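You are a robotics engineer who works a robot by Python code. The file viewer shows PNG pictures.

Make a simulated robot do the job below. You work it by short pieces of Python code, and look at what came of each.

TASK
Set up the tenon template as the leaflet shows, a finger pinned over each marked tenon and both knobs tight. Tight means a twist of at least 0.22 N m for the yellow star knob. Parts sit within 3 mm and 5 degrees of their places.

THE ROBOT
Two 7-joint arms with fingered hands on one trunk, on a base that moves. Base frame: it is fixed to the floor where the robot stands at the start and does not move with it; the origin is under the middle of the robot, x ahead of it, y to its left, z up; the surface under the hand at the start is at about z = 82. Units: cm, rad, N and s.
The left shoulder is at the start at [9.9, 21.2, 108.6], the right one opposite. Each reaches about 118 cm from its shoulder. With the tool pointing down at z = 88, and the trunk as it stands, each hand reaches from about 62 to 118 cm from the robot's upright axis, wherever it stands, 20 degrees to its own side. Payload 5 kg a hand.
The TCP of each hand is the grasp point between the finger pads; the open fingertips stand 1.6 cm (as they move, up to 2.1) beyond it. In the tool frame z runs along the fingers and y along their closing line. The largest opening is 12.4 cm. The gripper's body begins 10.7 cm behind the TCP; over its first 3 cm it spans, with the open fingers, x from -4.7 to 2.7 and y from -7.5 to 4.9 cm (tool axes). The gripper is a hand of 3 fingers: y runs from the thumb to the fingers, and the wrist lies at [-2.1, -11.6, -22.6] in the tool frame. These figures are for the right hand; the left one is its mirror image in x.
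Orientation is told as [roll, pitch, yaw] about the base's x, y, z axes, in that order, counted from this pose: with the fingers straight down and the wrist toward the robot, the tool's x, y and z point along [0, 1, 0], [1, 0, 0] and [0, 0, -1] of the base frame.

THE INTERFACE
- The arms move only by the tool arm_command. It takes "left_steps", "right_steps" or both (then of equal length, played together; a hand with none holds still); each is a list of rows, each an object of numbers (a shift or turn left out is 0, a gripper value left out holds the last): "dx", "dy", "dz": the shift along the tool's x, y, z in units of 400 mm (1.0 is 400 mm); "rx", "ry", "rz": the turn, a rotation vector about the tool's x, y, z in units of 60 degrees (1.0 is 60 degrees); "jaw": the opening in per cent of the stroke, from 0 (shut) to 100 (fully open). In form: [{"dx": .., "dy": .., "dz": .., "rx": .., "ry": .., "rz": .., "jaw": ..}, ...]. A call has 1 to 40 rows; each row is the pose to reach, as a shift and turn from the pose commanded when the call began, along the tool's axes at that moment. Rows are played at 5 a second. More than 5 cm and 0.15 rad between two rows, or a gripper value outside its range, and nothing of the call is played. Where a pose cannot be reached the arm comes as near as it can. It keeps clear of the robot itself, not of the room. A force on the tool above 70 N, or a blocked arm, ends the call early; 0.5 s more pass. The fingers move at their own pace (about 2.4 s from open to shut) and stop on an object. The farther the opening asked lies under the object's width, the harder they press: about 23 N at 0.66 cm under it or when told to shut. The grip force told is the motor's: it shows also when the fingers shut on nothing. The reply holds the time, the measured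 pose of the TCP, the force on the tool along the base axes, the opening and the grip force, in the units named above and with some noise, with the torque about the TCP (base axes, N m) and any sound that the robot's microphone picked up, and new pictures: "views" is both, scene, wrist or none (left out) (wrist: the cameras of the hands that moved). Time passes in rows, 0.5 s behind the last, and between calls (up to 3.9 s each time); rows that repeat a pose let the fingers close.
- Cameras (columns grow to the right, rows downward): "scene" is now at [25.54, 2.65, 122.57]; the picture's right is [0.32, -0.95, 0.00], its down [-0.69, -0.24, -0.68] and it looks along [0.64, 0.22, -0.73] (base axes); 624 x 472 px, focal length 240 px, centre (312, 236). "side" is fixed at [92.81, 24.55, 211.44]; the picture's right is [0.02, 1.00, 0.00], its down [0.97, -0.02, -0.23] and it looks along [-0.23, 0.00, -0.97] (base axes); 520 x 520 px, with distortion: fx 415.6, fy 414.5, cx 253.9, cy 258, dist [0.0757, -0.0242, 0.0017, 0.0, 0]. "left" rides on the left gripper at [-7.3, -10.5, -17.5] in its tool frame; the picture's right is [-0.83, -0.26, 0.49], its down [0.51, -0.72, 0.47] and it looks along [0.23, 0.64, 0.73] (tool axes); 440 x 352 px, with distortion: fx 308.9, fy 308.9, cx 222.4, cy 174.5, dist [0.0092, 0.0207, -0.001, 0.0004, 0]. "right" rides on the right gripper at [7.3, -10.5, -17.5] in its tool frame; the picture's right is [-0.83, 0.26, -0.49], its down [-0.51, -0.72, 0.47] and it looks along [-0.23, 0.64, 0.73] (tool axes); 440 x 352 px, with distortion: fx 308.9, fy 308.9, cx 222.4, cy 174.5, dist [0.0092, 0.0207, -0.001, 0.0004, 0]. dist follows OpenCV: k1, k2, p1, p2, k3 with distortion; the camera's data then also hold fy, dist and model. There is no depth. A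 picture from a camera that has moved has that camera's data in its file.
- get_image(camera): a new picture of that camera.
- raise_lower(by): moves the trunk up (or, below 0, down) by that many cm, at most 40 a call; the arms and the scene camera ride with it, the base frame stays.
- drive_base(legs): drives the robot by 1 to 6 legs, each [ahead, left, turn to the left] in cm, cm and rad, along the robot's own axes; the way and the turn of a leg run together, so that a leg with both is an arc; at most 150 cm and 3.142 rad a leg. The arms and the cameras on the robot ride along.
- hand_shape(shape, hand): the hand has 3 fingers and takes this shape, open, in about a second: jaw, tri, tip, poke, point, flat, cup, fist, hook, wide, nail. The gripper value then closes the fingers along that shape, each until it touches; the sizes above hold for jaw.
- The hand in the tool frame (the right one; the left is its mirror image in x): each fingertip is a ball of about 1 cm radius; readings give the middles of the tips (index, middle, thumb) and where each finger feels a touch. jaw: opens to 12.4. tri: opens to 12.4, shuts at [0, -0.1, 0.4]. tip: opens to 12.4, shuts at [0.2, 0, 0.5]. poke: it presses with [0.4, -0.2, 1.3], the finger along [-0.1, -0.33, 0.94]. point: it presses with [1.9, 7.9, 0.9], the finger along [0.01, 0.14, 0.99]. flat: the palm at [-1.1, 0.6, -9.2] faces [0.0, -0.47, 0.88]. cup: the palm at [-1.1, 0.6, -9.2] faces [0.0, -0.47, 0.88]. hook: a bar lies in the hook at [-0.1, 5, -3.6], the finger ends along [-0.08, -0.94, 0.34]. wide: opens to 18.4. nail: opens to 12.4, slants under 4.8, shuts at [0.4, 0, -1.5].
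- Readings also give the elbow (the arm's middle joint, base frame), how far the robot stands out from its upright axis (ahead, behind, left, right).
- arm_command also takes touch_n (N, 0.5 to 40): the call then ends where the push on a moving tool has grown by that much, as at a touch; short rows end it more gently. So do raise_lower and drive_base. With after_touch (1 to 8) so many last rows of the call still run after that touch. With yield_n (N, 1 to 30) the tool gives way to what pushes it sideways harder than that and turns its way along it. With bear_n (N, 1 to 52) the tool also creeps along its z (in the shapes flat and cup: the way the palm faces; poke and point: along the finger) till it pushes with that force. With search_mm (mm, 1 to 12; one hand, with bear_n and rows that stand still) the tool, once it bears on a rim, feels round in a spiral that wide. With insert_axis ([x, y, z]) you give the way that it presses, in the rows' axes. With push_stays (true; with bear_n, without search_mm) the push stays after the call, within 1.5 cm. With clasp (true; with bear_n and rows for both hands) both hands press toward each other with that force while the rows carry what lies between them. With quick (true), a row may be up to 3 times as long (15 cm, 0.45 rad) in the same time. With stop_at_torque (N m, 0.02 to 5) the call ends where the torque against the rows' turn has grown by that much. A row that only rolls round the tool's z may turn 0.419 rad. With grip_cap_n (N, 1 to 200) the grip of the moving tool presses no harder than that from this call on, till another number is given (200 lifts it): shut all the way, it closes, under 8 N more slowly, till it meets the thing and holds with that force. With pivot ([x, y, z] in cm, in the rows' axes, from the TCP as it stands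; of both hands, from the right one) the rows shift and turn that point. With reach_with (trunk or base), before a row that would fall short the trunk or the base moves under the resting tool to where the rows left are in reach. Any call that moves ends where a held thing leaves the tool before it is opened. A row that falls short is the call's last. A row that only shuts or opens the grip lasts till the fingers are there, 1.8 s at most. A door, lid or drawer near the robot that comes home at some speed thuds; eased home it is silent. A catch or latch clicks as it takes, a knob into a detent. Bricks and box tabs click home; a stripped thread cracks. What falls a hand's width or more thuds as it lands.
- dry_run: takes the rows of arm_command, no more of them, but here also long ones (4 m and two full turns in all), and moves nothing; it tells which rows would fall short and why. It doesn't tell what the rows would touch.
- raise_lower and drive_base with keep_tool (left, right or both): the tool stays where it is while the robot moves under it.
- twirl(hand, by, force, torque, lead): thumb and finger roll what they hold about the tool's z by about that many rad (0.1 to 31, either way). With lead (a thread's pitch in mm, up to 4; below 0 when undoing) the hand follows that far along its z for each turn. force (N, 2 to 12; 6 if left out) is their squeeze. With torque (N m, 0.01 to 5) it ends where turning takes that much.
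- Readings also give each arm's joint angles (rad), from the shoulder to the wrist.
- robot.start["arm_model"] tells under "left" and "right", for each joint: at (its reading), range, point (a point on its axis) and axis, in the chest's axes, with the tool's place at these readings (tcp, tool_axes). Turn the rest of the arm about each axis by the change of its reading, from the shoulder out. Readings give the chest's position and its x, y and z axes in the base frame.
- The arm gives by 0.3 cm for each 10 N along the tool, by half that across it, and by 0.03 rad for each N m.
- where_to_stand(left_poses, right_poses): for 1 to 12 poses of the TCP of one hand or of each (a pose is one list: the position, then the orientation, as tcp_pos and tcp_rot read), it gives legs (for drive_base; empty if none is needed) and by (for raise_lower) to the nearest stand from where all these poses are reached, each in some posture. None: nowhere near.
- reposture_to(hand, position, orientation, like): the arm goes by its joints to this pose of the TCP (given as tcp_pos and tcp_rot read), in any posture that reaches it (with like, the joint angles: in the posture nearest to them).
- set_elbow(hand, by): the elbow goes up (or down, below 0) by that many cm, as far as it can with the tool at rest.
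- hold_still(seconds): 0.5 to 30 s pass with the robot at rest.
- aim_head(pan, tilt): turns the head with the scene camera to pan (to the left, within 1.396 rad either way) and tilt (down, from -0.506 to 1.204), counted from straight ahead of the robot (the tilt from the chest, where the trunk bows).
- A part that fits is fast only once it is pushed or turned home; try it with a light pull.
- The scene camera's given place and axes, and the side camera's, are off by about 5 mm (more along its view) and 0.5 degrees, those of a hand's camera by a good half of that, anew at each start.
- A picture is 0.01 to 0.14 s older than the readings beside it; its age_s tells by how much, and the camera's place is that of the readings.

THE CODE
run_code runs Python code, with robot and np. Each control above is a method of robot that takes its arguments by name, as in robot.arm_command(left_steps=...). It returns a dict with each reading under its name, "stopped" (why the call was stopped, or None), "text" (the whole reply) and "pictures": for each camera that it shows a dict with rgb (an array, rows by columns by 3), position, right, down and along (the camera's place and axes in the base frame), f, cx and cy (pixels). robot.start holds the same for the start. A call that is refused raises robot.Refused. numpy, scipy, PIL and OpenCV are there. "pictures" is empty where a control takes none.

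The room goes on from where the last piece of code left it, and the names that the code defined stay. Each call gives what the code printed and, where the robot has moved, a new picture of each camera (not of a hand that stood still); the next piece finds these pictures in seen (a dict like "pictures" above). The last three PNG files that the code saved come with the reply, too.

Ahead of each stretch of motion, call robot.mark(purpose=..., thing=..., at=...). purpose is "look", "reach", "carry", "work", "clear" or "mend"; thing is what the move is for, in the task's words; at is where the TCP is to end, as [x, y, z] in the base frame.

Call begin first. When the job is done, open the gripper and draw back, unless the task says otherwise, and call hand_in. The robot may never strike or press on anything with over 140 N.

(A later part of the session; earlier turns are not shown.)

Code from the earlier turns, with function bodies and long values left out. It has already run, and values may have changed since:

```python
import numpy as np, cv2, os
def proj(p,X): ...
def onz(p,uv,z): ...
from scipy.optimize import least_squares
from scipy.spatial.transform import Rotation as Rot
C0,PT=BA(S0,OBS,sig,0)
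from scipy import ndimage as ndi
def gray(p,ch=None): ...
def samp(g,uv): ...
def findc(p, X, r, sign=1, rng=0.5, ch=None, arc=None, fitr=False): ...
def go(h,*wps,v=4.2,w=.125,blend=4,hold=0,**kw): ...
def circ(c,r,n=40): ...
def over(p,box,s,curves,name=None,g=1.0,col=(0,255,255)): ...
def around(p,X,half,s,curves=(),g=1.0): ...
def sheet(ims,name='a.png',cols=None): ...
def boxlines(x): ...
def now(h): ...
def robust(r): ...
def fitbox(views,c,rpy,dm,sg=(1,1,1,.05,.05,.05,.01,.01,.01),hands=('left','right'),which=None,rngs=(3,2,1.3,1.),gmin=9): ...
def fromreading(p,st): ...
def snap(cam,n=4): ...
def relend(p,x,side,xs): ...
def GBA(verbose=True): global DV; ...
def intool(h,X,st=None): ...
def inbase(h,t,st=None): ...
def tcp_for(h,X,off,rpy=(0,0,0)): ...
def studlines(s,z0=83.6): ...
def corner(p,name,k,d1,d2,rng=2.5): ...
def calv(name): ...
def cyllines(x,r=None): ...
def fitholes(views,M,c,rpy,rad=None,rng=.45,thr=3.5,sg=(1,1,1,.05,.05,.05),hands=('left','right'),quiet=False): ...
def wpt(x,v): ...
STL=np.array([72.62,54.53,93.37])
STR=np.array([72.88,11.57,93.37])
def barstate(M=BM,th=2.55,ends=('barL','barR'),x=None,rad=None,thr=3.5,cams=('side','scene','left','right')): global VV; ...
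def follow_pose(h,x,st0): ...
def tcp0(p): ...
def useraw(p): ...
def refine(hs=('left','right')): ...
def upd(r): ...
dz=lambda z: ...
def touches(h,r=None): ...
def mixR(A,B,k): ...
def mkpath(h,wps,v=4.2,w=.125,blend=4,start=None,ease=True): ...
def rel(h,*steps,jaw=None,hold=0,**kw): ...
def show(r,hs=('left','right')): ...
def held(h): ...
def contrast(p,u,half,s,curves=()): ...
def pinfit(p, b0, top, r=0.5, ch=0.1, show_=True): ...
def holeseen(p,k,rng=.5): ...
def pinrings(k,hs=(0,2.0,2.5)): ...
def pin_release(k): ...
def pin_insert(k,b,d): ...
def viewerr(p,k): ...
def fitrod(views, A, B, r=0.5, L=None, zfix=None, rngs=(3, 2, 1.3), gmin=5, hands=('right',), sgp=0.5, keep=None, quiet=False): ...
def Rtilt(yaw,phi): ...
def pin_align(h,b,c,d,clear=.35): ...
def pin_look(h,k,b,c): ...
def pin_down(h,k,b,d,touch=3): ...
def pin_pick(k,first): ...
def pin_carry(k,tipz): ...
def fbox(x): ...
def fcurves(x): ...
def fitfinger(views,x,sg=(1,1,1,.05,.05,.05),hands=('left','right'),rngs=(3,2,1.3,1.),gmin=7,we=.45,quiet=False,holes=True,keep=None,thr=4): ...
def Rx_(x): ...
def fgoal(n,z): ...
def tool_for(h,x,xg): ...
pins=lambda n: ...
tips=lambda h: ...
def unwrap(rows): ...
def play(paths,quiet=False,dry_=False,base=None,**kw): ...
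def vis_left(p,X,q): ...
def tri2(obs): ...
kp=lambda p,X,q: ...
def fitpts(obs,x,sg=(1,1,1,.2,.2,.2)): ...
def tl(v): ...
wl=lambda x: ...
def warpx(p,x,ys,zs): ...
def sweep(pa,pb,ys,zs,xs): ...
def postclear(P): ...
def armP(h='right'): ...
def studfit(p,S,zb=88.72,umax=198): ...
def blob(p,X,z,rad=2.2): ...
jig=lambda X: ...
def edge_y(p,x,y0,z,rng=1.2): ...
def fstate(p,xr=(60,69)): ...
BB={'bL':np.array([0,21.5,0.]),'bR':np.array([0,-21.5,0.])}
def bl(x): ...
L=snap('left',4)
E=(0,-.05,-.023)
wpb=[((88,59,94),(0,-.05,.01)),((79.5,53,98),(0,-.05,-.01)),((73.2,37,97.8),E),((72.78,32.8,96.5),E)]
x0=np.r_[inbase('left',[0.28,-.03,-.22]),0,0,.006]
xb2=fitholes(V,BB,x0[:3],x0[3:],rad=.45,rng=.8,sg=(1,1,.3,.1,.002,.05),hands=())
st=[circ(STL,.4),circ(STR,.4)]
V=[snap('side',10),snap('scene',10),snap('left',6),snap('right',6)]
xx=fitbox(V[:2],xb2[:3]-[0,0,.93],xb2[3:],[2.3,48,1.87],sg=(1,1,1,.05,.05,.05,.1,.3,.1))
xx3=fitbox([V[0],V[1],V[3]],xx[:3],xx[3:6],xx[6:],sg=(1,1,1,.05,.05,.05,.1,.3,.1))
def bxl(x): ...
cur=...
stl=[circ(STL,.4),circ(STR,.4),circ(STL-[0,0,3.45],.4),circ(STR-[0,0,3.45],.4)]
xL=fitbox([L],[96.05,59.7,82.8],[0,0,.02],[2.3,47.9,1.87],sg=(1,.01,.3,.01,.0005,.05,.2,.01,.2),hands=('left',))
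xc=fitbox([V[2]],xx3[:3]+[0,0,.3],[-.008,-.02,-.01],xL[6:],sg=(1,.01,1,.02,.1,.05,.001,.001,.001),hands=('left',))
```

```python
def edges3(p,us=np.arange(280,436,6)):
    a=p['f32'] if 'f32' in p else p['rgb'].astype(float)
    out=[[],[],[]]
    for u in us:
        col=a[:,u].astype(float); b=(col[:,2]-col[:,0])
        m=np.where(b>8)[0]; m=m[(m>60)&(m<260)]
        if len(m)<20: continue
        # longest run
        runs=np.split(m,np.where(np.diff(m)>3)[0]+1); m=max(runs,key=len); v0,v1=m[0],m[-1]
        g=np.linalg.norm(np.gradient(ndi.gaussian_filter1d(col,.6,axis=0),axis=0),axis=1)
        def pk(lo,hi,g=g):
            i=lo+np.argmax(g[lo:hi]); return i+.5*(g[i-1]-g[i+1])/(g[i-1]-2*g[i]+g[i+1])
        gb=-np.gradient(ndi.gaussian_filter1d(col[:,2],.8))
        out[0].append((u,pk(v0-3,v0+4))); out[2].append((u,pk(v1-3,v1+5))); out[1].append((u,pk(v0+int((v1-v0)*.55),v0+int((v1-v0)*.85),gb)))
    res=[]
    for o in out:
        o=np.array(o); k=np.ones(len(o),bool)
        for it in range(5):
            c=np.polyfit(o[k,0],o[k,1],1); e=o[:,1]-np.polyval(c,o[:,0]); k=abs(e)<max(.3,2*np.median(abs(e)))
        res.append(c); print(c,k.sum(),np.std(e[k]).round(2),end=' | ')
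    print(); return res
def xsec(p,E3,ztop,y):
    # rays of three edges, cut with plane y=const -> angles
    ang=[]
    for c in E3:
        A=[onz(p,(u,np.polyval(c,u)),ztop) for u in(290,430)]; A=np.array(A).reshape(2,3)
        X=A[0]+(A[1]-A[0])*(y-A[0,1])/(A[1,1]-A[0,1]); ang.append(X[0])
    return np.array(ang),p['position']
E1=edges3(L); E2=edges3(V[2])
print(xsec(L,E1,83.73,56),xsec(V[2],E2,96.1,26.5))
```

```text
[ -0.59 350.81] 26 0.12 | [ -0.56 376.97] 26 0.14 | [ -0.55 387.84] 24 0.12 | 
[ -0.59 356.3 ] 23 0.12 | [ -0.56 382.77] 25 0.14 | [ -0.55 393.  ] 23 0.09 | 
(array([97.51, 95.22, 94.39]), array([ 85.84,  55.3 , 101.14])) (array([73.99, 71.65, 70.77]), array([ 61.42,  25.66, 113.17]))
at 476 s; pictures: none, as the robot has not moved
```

```python
def reg(p,items,w=None):
    # turn the camera slightly so that static circles (centre,r,sign,ch,arc) fall where they are seen
    D=[]
    for X,r_,sg_,ch,arc in items:
        u=proj(p,X)[0]; H,W=p['rgb'].shape[:2]
        if not(6<u[0]<W-6 and 6<u[1]<H-6): continue
        c,uv,s,_=findc(p,X,r_,sign=sg_,rng=.45,ch=ch,arc=arc)
        if s>2.5: D.append((np.array(X),uv))
    def mk(v):
        q=dict(p); M=np.array([p['right'],p['down'],p['along']]); q['position']=p['position']+v[:3]
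        q['right'],q['down'],q['along']=Rot.from_rotvec(v[3:]).apply(M); return q
    f=lambda v:np.concatenate([(proj(mk(v),X)[0]-uv)/.25 for X,uv in D])
    v=least_squares(lambda v:np.r_[robust(f(v)/2)*2,v[:3]/.12,v[3:]/.003],np.zeros(6)).x
    print(p['cam'],len(D),v.round(4).tolist(),'res before',np.round(np.linalg.norm(f(np.zeros(6)).reshape(-1,2),axis=1)*.25,2).tolist(),'after',np.round(np.linalg.norm(f(v).reshape(-1,2),axis=1)*.25,2).tolist())
    return mk(v)
HOL=[(PT[k],.5,1,None,None) for k in('Bn1','Bf1','Bn3','Bf3')]
def sidebar(p,zc,roll,x0):
    # hole centres and long edges in the side camera at given heights
    out={}
    for k,s in(('L',1),('R',-1)):
        X=wpt(np.r_[x0[:2],zc,roll,0,x0[5]],[0,21.5*s,0]); c,uv,sc,rr=findc(p,X,.47,rng=.4,ch=(0,0,1),fitr=False); out[k]=c
    xe=fitbox([p],[x0[0],x0[1],zc-.85],[roll,x0[4],x0[5]],[2.29,47.9,1.7],sg=(1,1,.001,.0001,.0001,.05,.1,.3,.001))
    for k,s in(('L',1),('R',-1)): out[k+'e']=wpt(xe[:6],[0,21.5*s,.85])
    return out
o=sidebar(V[0],96.08,-.008,np.array([72.81,33.05,96,0,-.027,-.012]))
print({k:np.round(v,3).tolist() for k,v in o.items()}); print(STL,STR)
qs=reg(V[1],HOL)
xs=fitbox([V[0],qs],xx[:3],[-.008,-.027,-.012],[2.29,47.9,1.7],sg=(1,1,1,.05,.002,.05,.03,.1,.03))
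print([wpt(xs[:6],[0,21.5*s,.85]) for s in(1,-1)])
```

```text
box c [72.8  33.06 95.23] rpy [-0.008, -0.027, -0.0142] dim [ 2.25 47.8   1.7 ] [(62, 0.22)]
{'L': [73.056, 54.676, 95.908], 'R': [72.566, 11.55, 96.252], 'Le': [73.089, 54.563, 95.908], 'Re': [72.471, 11.569, 96.252]}
[72.62 54.53 93.37] [72.88 11.57 93.37]
scene 4 [0.0031, -0.0184, 0.0105, -0.0001, -0.0003, -0.0005] res before [0.34, 0.14, 0.26, 0.12] after [0.16, 0.06, 0.09, 0.08]
box c [72.81 33.   95.24] rpy [-0.0092, -0.027, -0.0148] dim [ 2.28 47.87  1.69] [(60, 0.22), (73, 0.11)]
[array([73.11, 54.5 , 95.89]), array([72.46, 11.51, 96.28])]
at 476 s; pictures: none, as the robot has not moved
```

```python
robot.mark(purpose='carry',thing='blue bar',at=[72.8,32.65,95.9])
r=rel('left',[-.02,0,-.15,.002,.013,.010],[-.045,0,-.4,.004,.027,.0193],hold=1)
print(touches('left'))
def bstate(x0,show_=True):
    global V
    V=[snap('side',10),snap('scene',10),snap('left',5),snap('right',6)]
    qs=reg(V[1],HOL)
    xs=fitbox([V[0],qs],x0[:3],x0[3:6],[2.29,47.87,1.7],sg=(1,1,1,.05,.002,.05,.03,.05,.02))
    o={}
    for k,s,S_ in(('L',1,STL),('R',-1,STR)):
        X=wpt(xs[:6],[0,21.5*s,.85]); c=findc(V[0],X,.47,rng=.4,ch=(0,0,1))[0]; B=wpt(xs[:6],[0,21.5*s,-.85])
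        print(k,'edge: stud-hole',np.round(S_-B,2),' hole-spot',np.round((S_-c)[:2],2)); o[k]=S_-B
    X=wpt(xs[:6],[0,-21.5,.85]); c=findc(V[3],X,.47,rng=.6,ch=(0,0,1),fitr=True); 
    rs=findc(V[3],STR-[0,0,3.47],2.0,sign=-1,rng=.5,ch=(1,-1,0),arc=(120,300),fitr=True)
    print('right cam hole',c[0].round(2),round(c[3],2),'red',rs[0].round(2),round(rs[3],2))
    if show_:
        cur=boxlines(xs)
        sheet([around(qs,STL,22,14,cur+stl,1.5),around(qs,STR,22,14,cur+stl,1.3),around(V[3],STR,51,6,stl,1.3),around(V[0],STL,15,20,cur+stl,1.3),around(V[0],STR,15,20,cur+stl,1.3),over(V[2],(150,120,350,320),3,[],None,1.5)],'a.png',3)
    return xs,o
xs,o=bstate(np.array([72.76,33.03,94.85,-.005,0,.005]))
E3=edges3(V[2])
```

```text
t=476.4
 l pos [72.78, 32.83, 95.87] rot [0.005, -0.023, -0.002] F [-0.4, 0.1, -5.2] T [0.02, 0.0, -0.03] gap 1.76/23.1 elb [36, 71, 126] tips [[-0.81,1.67,0.46],[1.53,1.77,0.5],[0.26,-1.98,0.25]]
  | left_touch: [[-0.69, 0.95, 0.38], [1.61, 1.15, 0.55], [0.23, -1.23, 0.24]]
[array([-0.69,  0.95,  0.38]), array([1.61, 1.15, 0.55]), array([ 0.23, -1.23,  0.24])]
scene 4 [0.0096, -0.0143, 0.0041, -0.0002, -0.0003, -0.0004] res before [0.28, 0.13, 0.3, 0.12] after [0.1, 0.08, 0.1, 0.08]
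box c [72.74 33.1  94.84] rpy [-0.0215, 0.0001, -0.0305] dim [ 2.27 47.88  1.7 ] [(60, 0.26), (75, 0.12)]
L edge: stud-hole [-0.77 -0.03 -0.16]  hole-spot [-0.73 -0.13]
R edge: stud-hole [ 0.8  -0.02 -1.08]  hole-spot [ 0.66 -0.08]
right cam hole [72.2  11.6  96.15] 0.44 red [72.77 11.57 89.9 ] 1.98
[ -0.56 350.23] 19 0.21 | [ -0.53 375.49] 23 0.12 | [ -0.51 384.81] 23 0.08 |
at 476 s; pictures: scene, left, side, a.png
```

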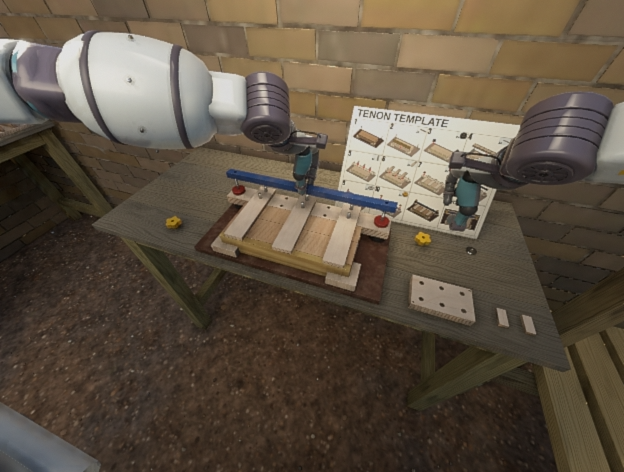

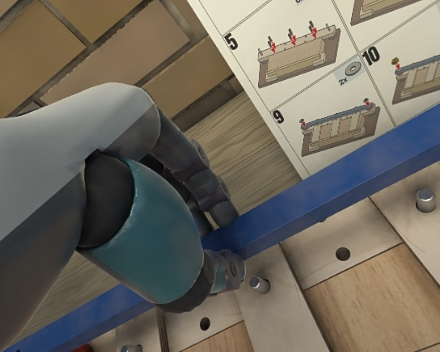

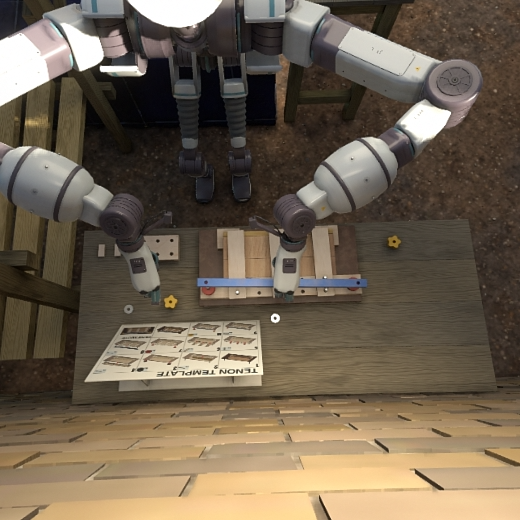

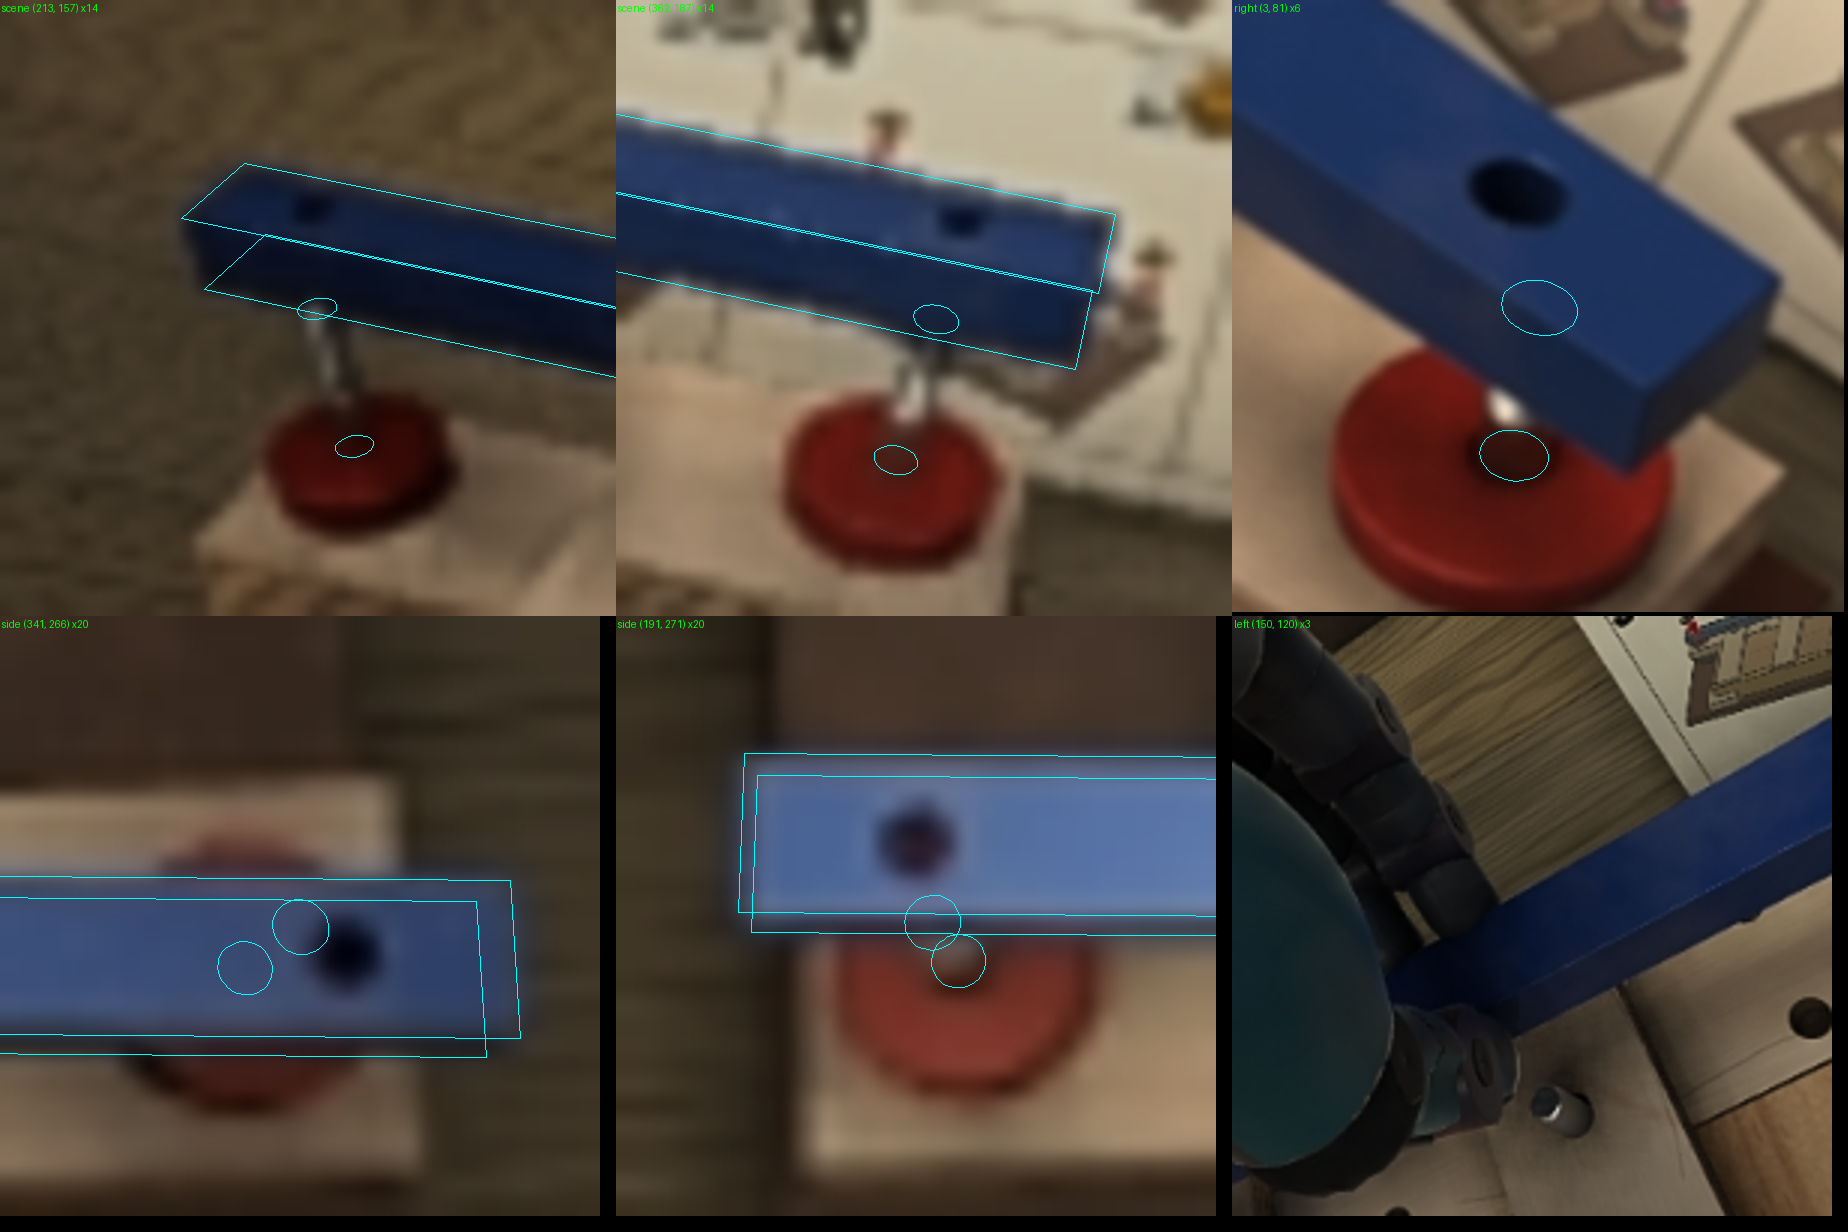

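```python
def quick(x0):
    p=snap('side',3); o=[]
    for s in(1,-1):
        X=wpt(x0[:6],[0,21.5*s,.85]); o.append(findc(p,X,.47,rng=1.0,ch=(0,0,1))[0])
    return np.round(o[0][:2],2).tolist(),np.round(o[1][:2],2).tolist(),round(float((o[1][0]-o[0][0])/43),4)
print(quick(xs))
for i in range(3):
    r=upd(robot.hold_still(seconds=.5)); print(r['clock'],quick(xs),r['left_finger_gap'],r['left_fingertips'],r['left_contact_force'],r['left_tcp_rot'])
```

```text
([73.35, 54.65], [72.23, 11.65], -0.0262)
476.9 ([73.26, 54.7], [72.33, 11.67], -0.0217) 1.76 [[-0.81, 1.67, 0.46], [1.53, 1.77, 0.5], [0.26, -1.98, 0.25]] [0.6, 0.3, -4.4] [0.005, -0.024, -0.002]
477.4 ([72.84, 54.84], [72.64, 11.56], -0.0046) 1.76 [[-0.81, 1.67, 0.46], [1.57, 1.74, 0.43], [0.1, -1.91, 0.3]] [0.0, 0.4, -5.4] [0.003, -0.024, -0.004]
477.9 ([72.65, 54.84], [72.72, 11.53], 0.0015) 1.77 [[-0.81, 1.67, 0.46], [1.56, 1.78, 0.48], [0.1, -1.91, 0.3]] [0.9, -0.9, -5.7] [0.003, -0.024, -0.002]
at 478 s; pictures: scene, side
```

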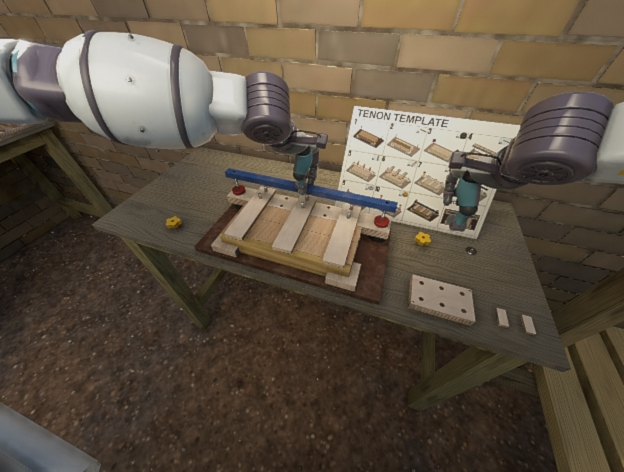

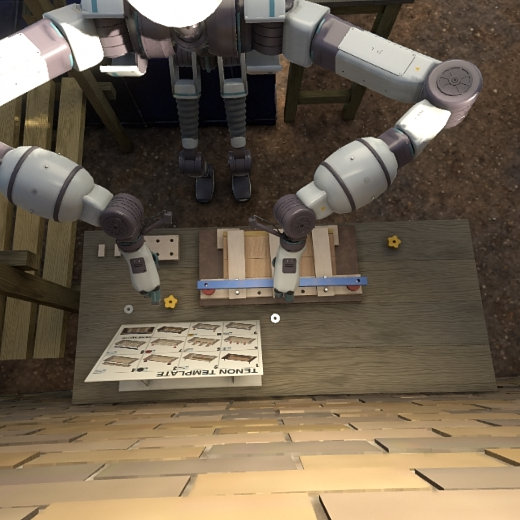

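```python
xs,o=bstate(np.array([72.72,33.1,94.85,-.01,0,.0015]))
E3=edges3(V[2])
```

```text
scene 4 [0.0148, -0.0147, 0.0012, -0.0002, -0.0004, -0.0006] res before [0.31, 0.14, 0.37, 0.16] after [0.09, 0.1, 0.13, 0.08]
box c [72.61 33.07 94.99] rpy [-0.005, 0.0001, -0.0089] dim [ 2.28 47.86  1.69] [(59, 0.25), (76, 0.12)]
L edge: stud-hole [-0.18 -0.03 -0.66]  hole-spot [-0.12 -0.18]
R edge: stud-hole [ 0.46  0.01 -0.88]  hole-spot [0.2  0.06]
right cam hole [72.66 11.49 95.95] 0.44 red [72.81 11.59 89.9 ] 1.98
[ -0.58 352.63] 25 0.1 | [ -0.55 378.77] 26 0.12 | [ -0.53 388.91] 24 0.09 |
at 478 s; pictures: a.png
```

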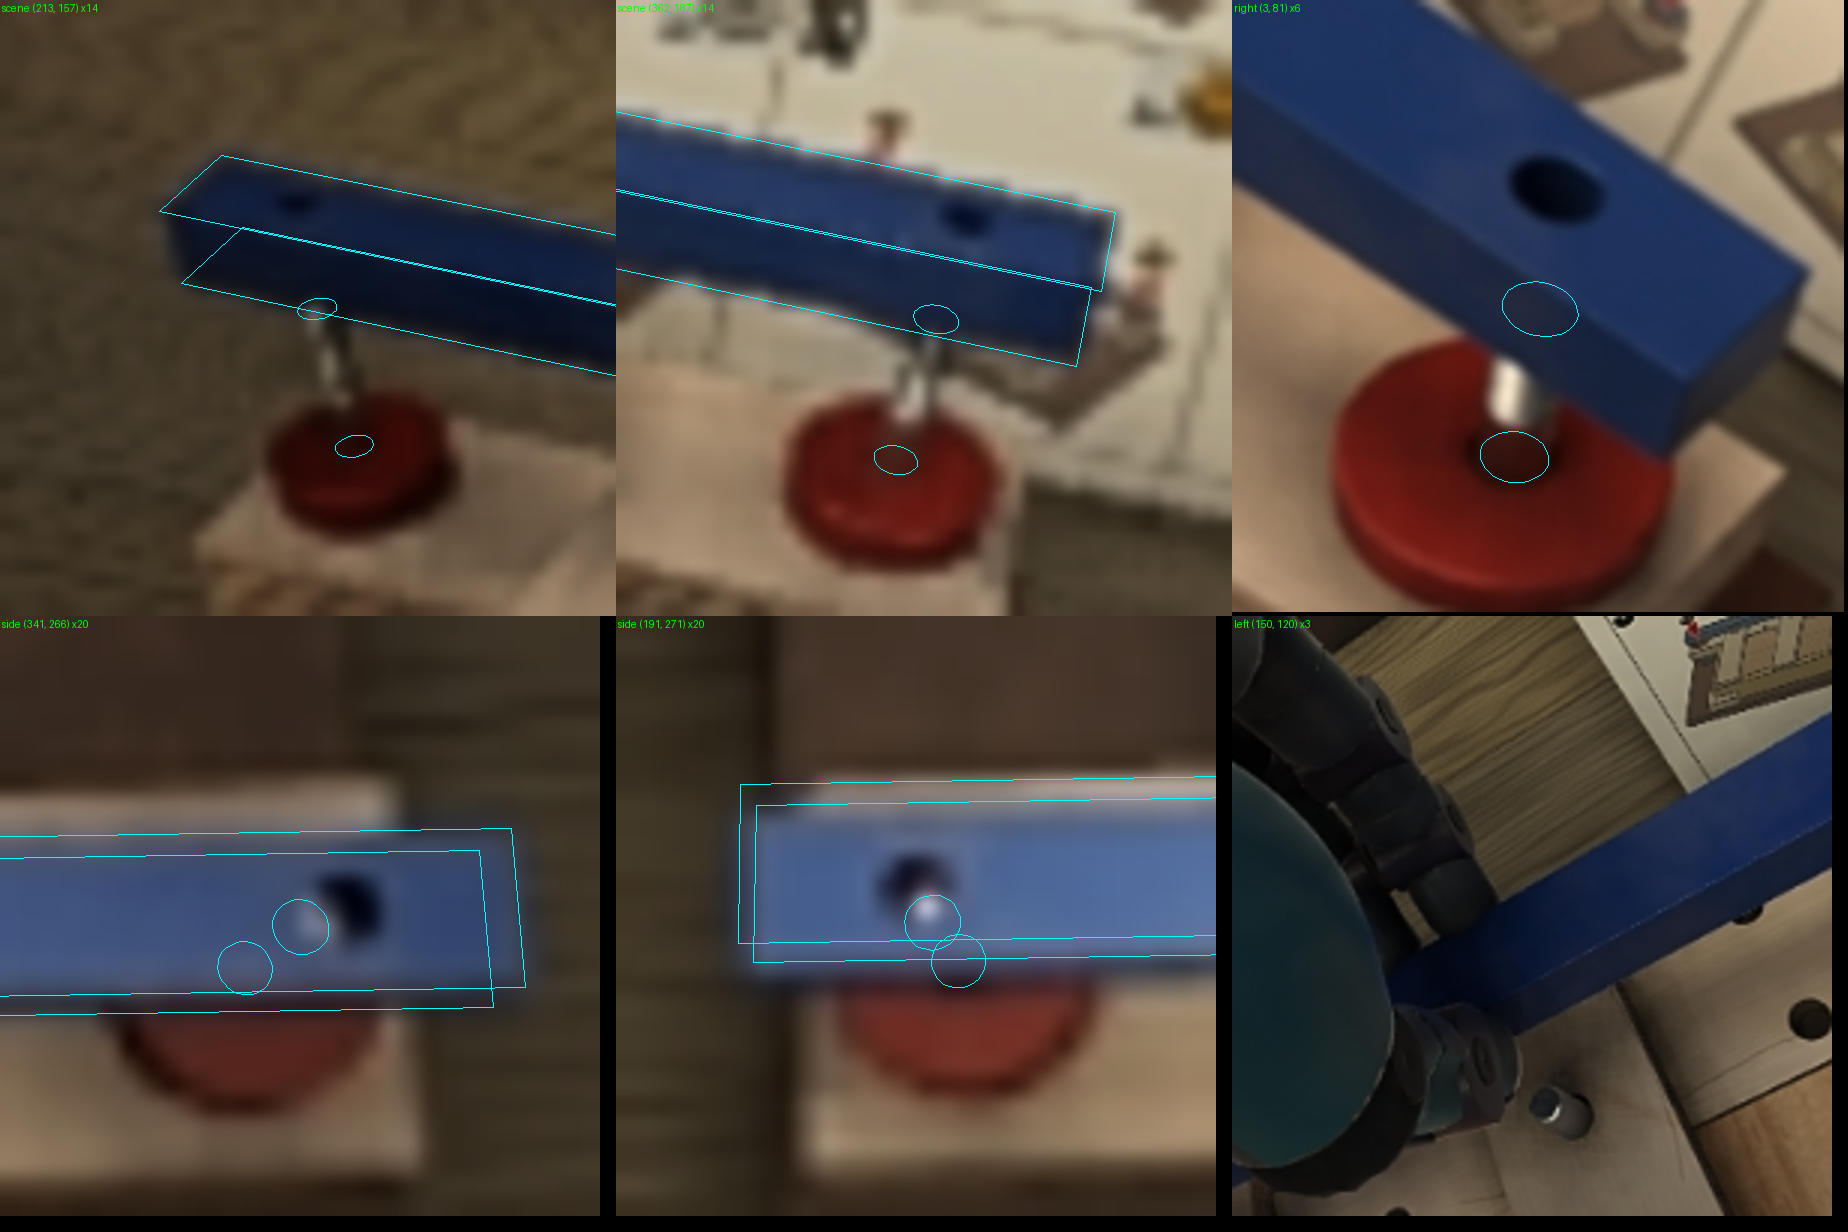

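```python
def bmid(p,y,z,x0=72.75):
    # middle of the blue top face across x at given y (side camera), from half-level crossings of blue chroma
    g=ndi.spline_filter(gray(p,(-1,0,1)),3); xs_=np.arange(-2.6,2.6,.02); pr=0
    for dy in np.linspace(-.6,.6,5): pr=pr+samp(g,proj(p,np.c_[x0+xs_,np.full(len(xs_),y+dy),np.full(len(xs_),z)]))/5
    d=np.gradient(ndi.gaussian_filter1d(pr,6)); a=np.argmax(d); b=np.argmin(d)
    return x0+(xs_[a]+xs_[b])/2, xs_[b]-xs_[a]
def ends(p,zl,zr):
    ys=[52,50,14,16]; zz=[zr+(zl-zr)*(y-11.57)/43 for y in ys]; m=[bmid(p,y,z) for y,z in zip(ys,zz)]
    c=np.polyfit(ys,[a[0] for a in m],1)
    return np.round([np.polyval(c,54.53),np.polyval(c,11.57)],2).tolist(),np.round([a[1] for a in m],2).tolist()
print(ends(V[0],95.73,95.95))
for i in range(5):
    r=upd(robot.hold_still(seconds=.5+.1*(i%2))); p=snap('side',3); print(r['clock'],ends(p,95.73,95.95),quick(xs),r['left_finger_gap'],r['left_fingertips'],r['left_tcp_rot'])
```

```text
([72.88, 72.93], [2.34, 2.34, 2.36, 2.34])
478.4 ([72.86, 72.95], [2.32, 2.34, 2.36, 2.34]) ([72.74, 54.71], [72.69, 11.52], -0.0011) 1.77 [[-0.81, 1.67, 0.46], [1.56, 1.78, 0.48], [0.1, -1.91, 0.3]] [0.003, -0.024, -0.002]
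479.1 ([72.89, 72.92], [2.32, 2.34, 2.36, 2.32]) ([72.75, 54.7], [72.67, 11.52], -0.0018) 1.77 [[-0.81, 1.67, 0.46], [1.56, 1.78, 0.48], [0.1, -1.91, 0.3]] [0.003, -0.024, -0.002]
479.6 ([72.89, 72.93], [2.32, 2.36, 2.36, 2.32]) ([72.74, 54.71], [72.67, 11.52], -0.0016) 1.77 [[-0.81, 1.67, 0.46], [1.56, 1.78, 0.48], [0.1, -1.91, 0.3]] [0.003, -0.024, -0.002]
480.2 ([72.89, 72.93], [2.32, 2.36, 2.36, 2.34]) ([72.74, 54.71], [72.68, 11.51], -0.0014) 1.77 [[-0.81, 1.67, 0.46], [1.56, 1.78, 0.48], [0.1, -1.91, 0.3]] [0.003, -0.024, -0.002]
480.7 ([72.88, 72.93], [2.34, 2.32, 2.36, 2.34]) ([72.74, 54.71], [72.68, 11.51], -0.0014) 1.77 [[-0.81, 1.67, 0.46], [1.56, 1.78, 0.48], [0.1, -1.91, 0.3]] [0.003, -0.024, -0.002]
at 481 s; pictures: scene, side
```

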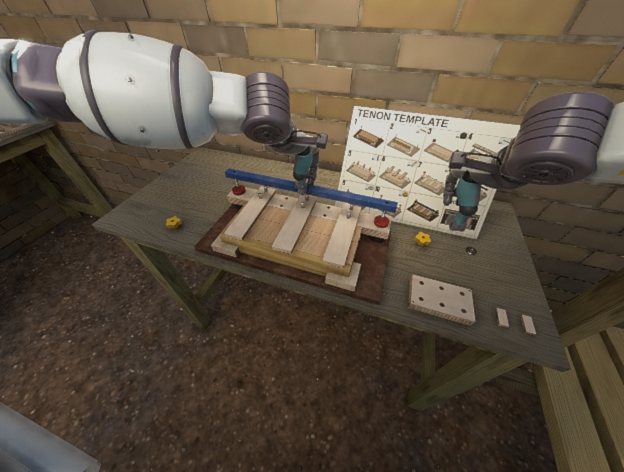

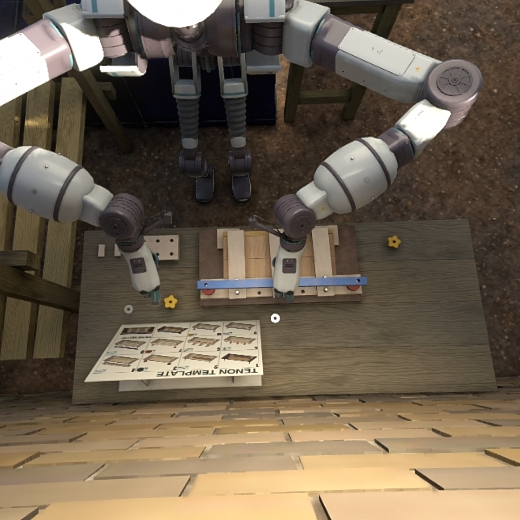

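```python
d=np.array([-.125,-.02,-.2,.004,0,.005])
r=rel('left',*[d*t for t in(.1,.3,.55,.8,.95,1)],hold=5)
def bmeas(zl,zr,save=True):
    global V
    V=[snap('side',8),snap('scene',8),snap('left',3),snap('right',5)]
    qs=reg(V[1],HOL)
    e,w=ends(V[0],zl,zr); xl,xr=e[0]-.05,e[1]-.05
    # heights from the scene camera: hole spots; right camera: right hole
    out=[]
    for nm,X in(('L',np.array([xl,54.55,zl])),('R',np.array([xr,11.57,zr]))):
        c,uv,s,_=findc(qs,X,.45,rng=.8,ch=(0,0,1)); dirv=c-qs['position']
        cs=findc(V[0],X,.47,rng=.5,ch=(0,0,1))[0]; ds=X-V[0]['position']
        t=(X[0]-c[0])/(dirv[0]/dirv[2]-ds[0]/ds[2]); P_=c+dirv/dirv[2]*t
        print(nm,'band x %.2f'%X[0],'spot',cs[:2].round(2),'scene->',P_.round(2),'s %.1f'%s); out.append(P_)
    X=np.array([xr,11.57,zr]); c=findc(V[3],X,.45,rng=.8,ch=(0,0,1))[0]; rs=findc(V[3],STR-[0,0,3.47],1.98,sign=-1,rng=.5,ch=(1,-1,0),arc=(120,300))[0]
    c=c+np.r_[(RED-rs)[:2],0]; dirv=c-V[3]['position']; ds=X-V[0]['position']; t=(X[0]-c[0])/(dirv[0]/dirv[2]-ds[0]/ds[2]); print('R right cam->',(c+dirv/dirv[2]*t).round(2))
    if save: sheet([around(qs,STL,22,14,stl,1.5),around(qs,STR,22,14,stl,1.3),around(V[3],STR,51,6,stl,1.3),around(V[0],STL,15,20,stl,1.3),around(V[0],STR,15,20,stl,1.3),over(V[2],(150,120,350,320),3,[],None,1.5)],'a.png',3)
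    return out
p=snap('side',8); RED=findc(p,STR-[0,0,3.47],1.98,sign=-1,rng=.4,ch=(1,-1,0),arc=(-50,50))[0]; print('red by side',RED); RED=np.array([72.86,11.58,89.9])
o=bmeas(95.5,95.45)
```

```text
t=482.9
 l pos [72.6, 32.76, 95.75] rot [0.004, -0.023, -0.002] F [0.6, 0.4, -5.1] T [-0.02, 0.01, -0.01] gap 1.77/23.1 elb [35, 70, 126] tips [[-0.81,1.67,0.46],[1.56,1.78,0.48],[0.1,-1.91,0.3]]
  | left_mean force: [0.34, -0.08, -5.38] | left_touch: [[-0.84, 1.14, 0.41], [1.59, 1.03, 0.44], [0.17, -1.29, 0.28]]
red by side [72.88 11.64 89.9 ]
scene 4 [0.0125, -0.0174, 0.0037, -0.0003, -0.0004, -0.0006] res before [0.33, 0.21, 0.38, 0.18] after [0.08, 0.07, 0.11, 0.09]
L band x 72.66 spot [72.56 54.68] scene-> [72.66 54.49 95.52] s 3.1
R band x 72.62 spot [72.56 11.52] scene-> [72.66 11.49 95.7 ] s 4.3
R right cam-> [72.66 11.51 95.7 ]
at 483 s; pictures: scene, side, a.png
```

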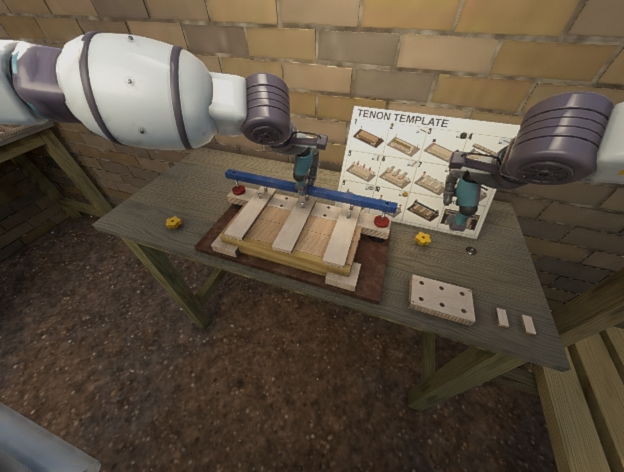

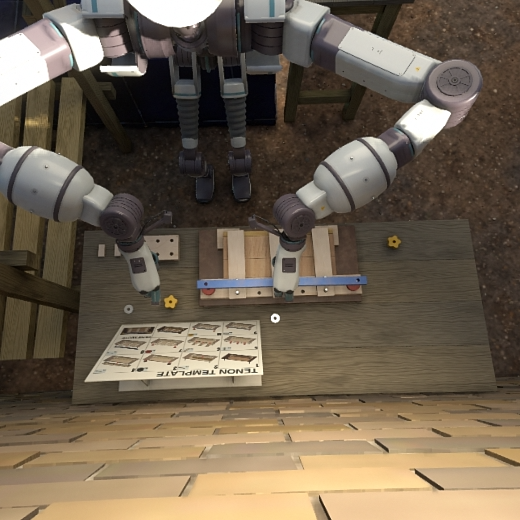

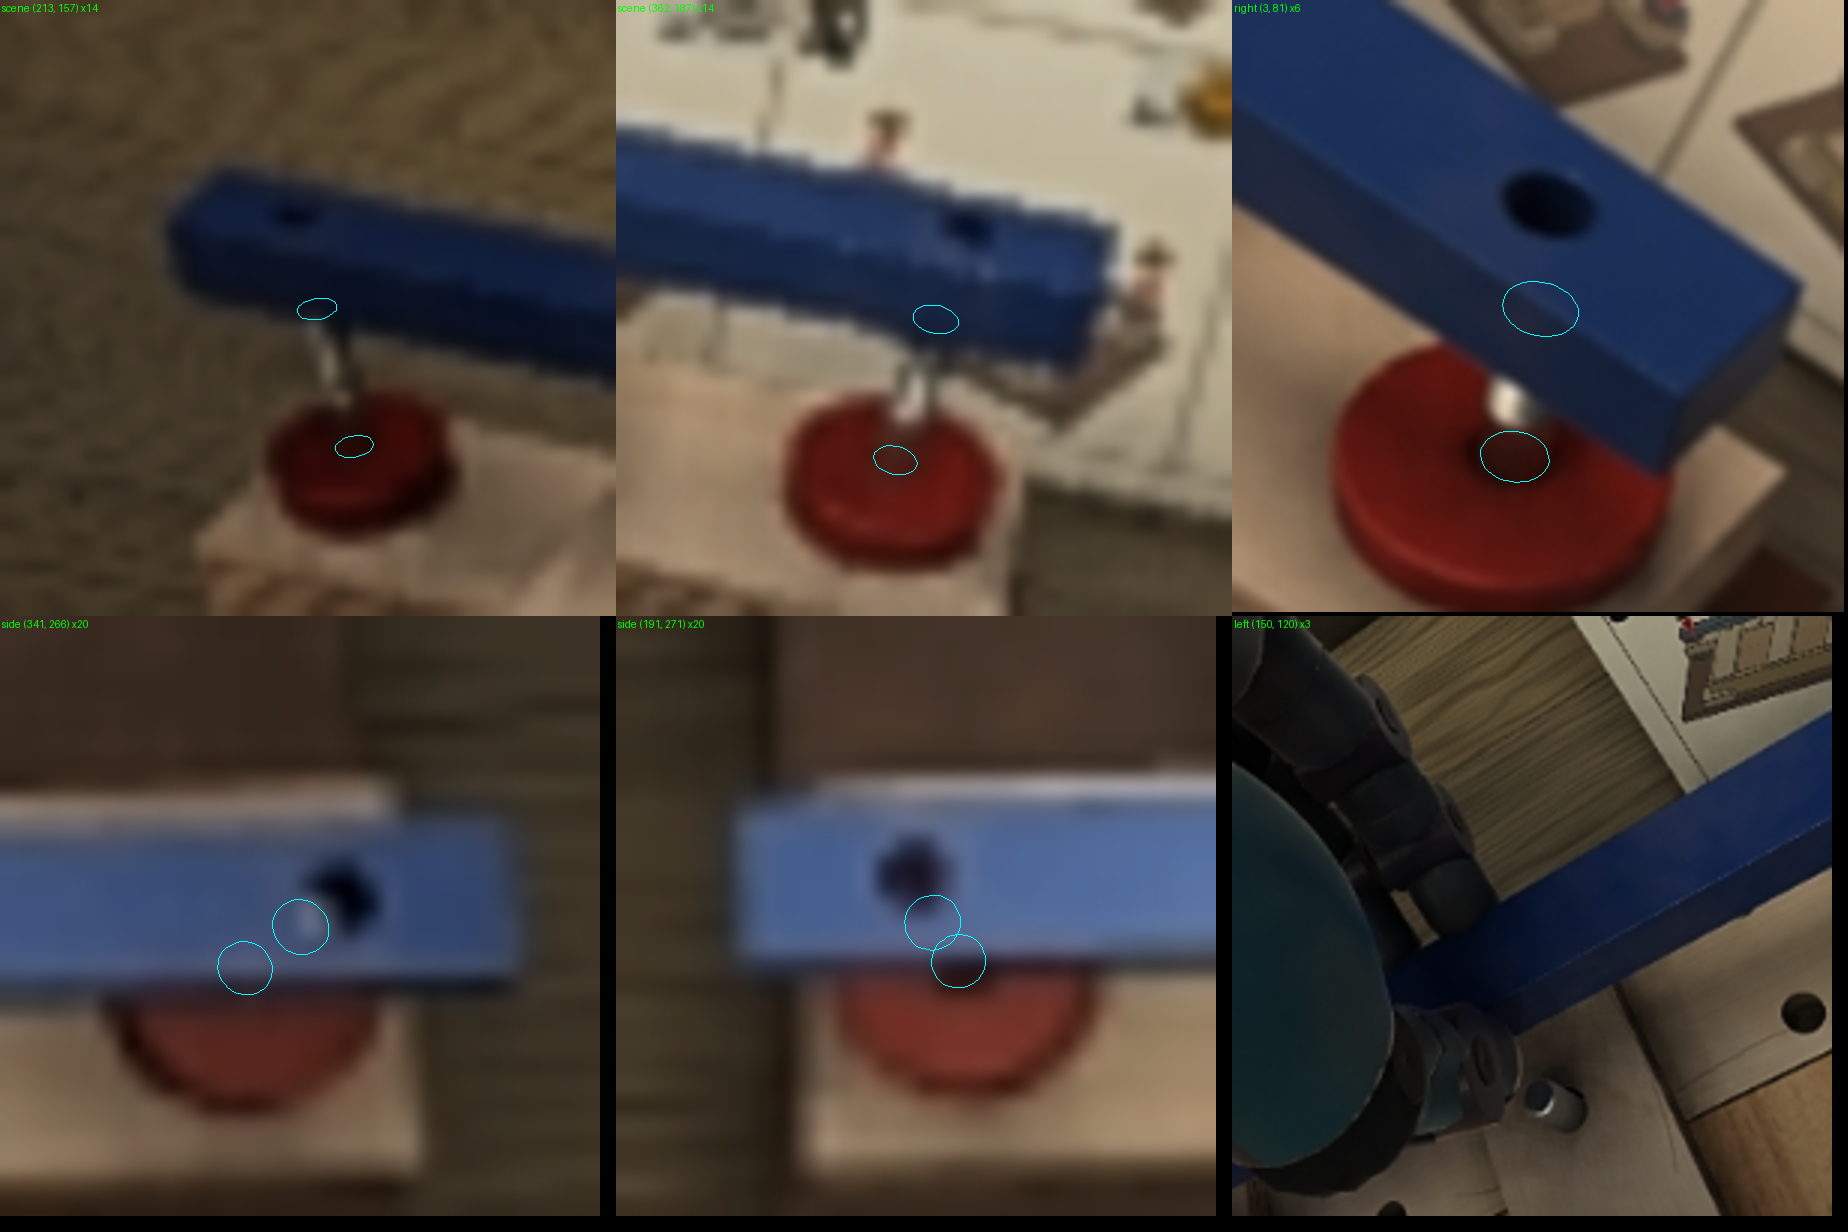

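```python
d=np.array([0,.03,-.62,-.013,0,0])
r=rel('left',*[d*t for t in(.1,.3,.55,.8,.95,1)],*[d+np.array([.12,0,0,0,0,.005])*t for t in(0,.3,.7,1)],hold=4)
o=bmeas(94.65,95.35)
```

```text
t=485.8
 l pos [72.86, 32.81, 95.17] rot [-0.005, -0.025, 0.006] F [-0.3, 0.7, -4.9] T [-0.04, 0.02, -0.05] gap 1.74/23.0 elb [35, 70, 126] tips [[-0.81,1.67,0.46],[1.62,1.65,0.54],[0.1,-1.91,0.3]]
  | left_mean force: [-0.38, -0.17, -5.4] | left_touch: [[-0.82, 0.93, 0.42], [1.57, 1.06, 0.36], [0.08, -1.34, 0.43]]
scene 4 [0.0138, -0.0158, 0.0033, -0.0002, -0.0004, -0.0005] res before [0.33, 0.16, 0.37, 0.16] after [0.1, 0.09, 0.12, 0.09]
L band x 72.61 spot [72.49 54.86] scene-> [72.64 54.54 94.84] s 3.4
R band x 73.02 spot [72.76 11.43] scene-> [72.96 11.6  95.  ] s 4.2
R right cam-> [72.98 11.58 95.09]
at 486 s; pictures: scene, left, side, a.png
```

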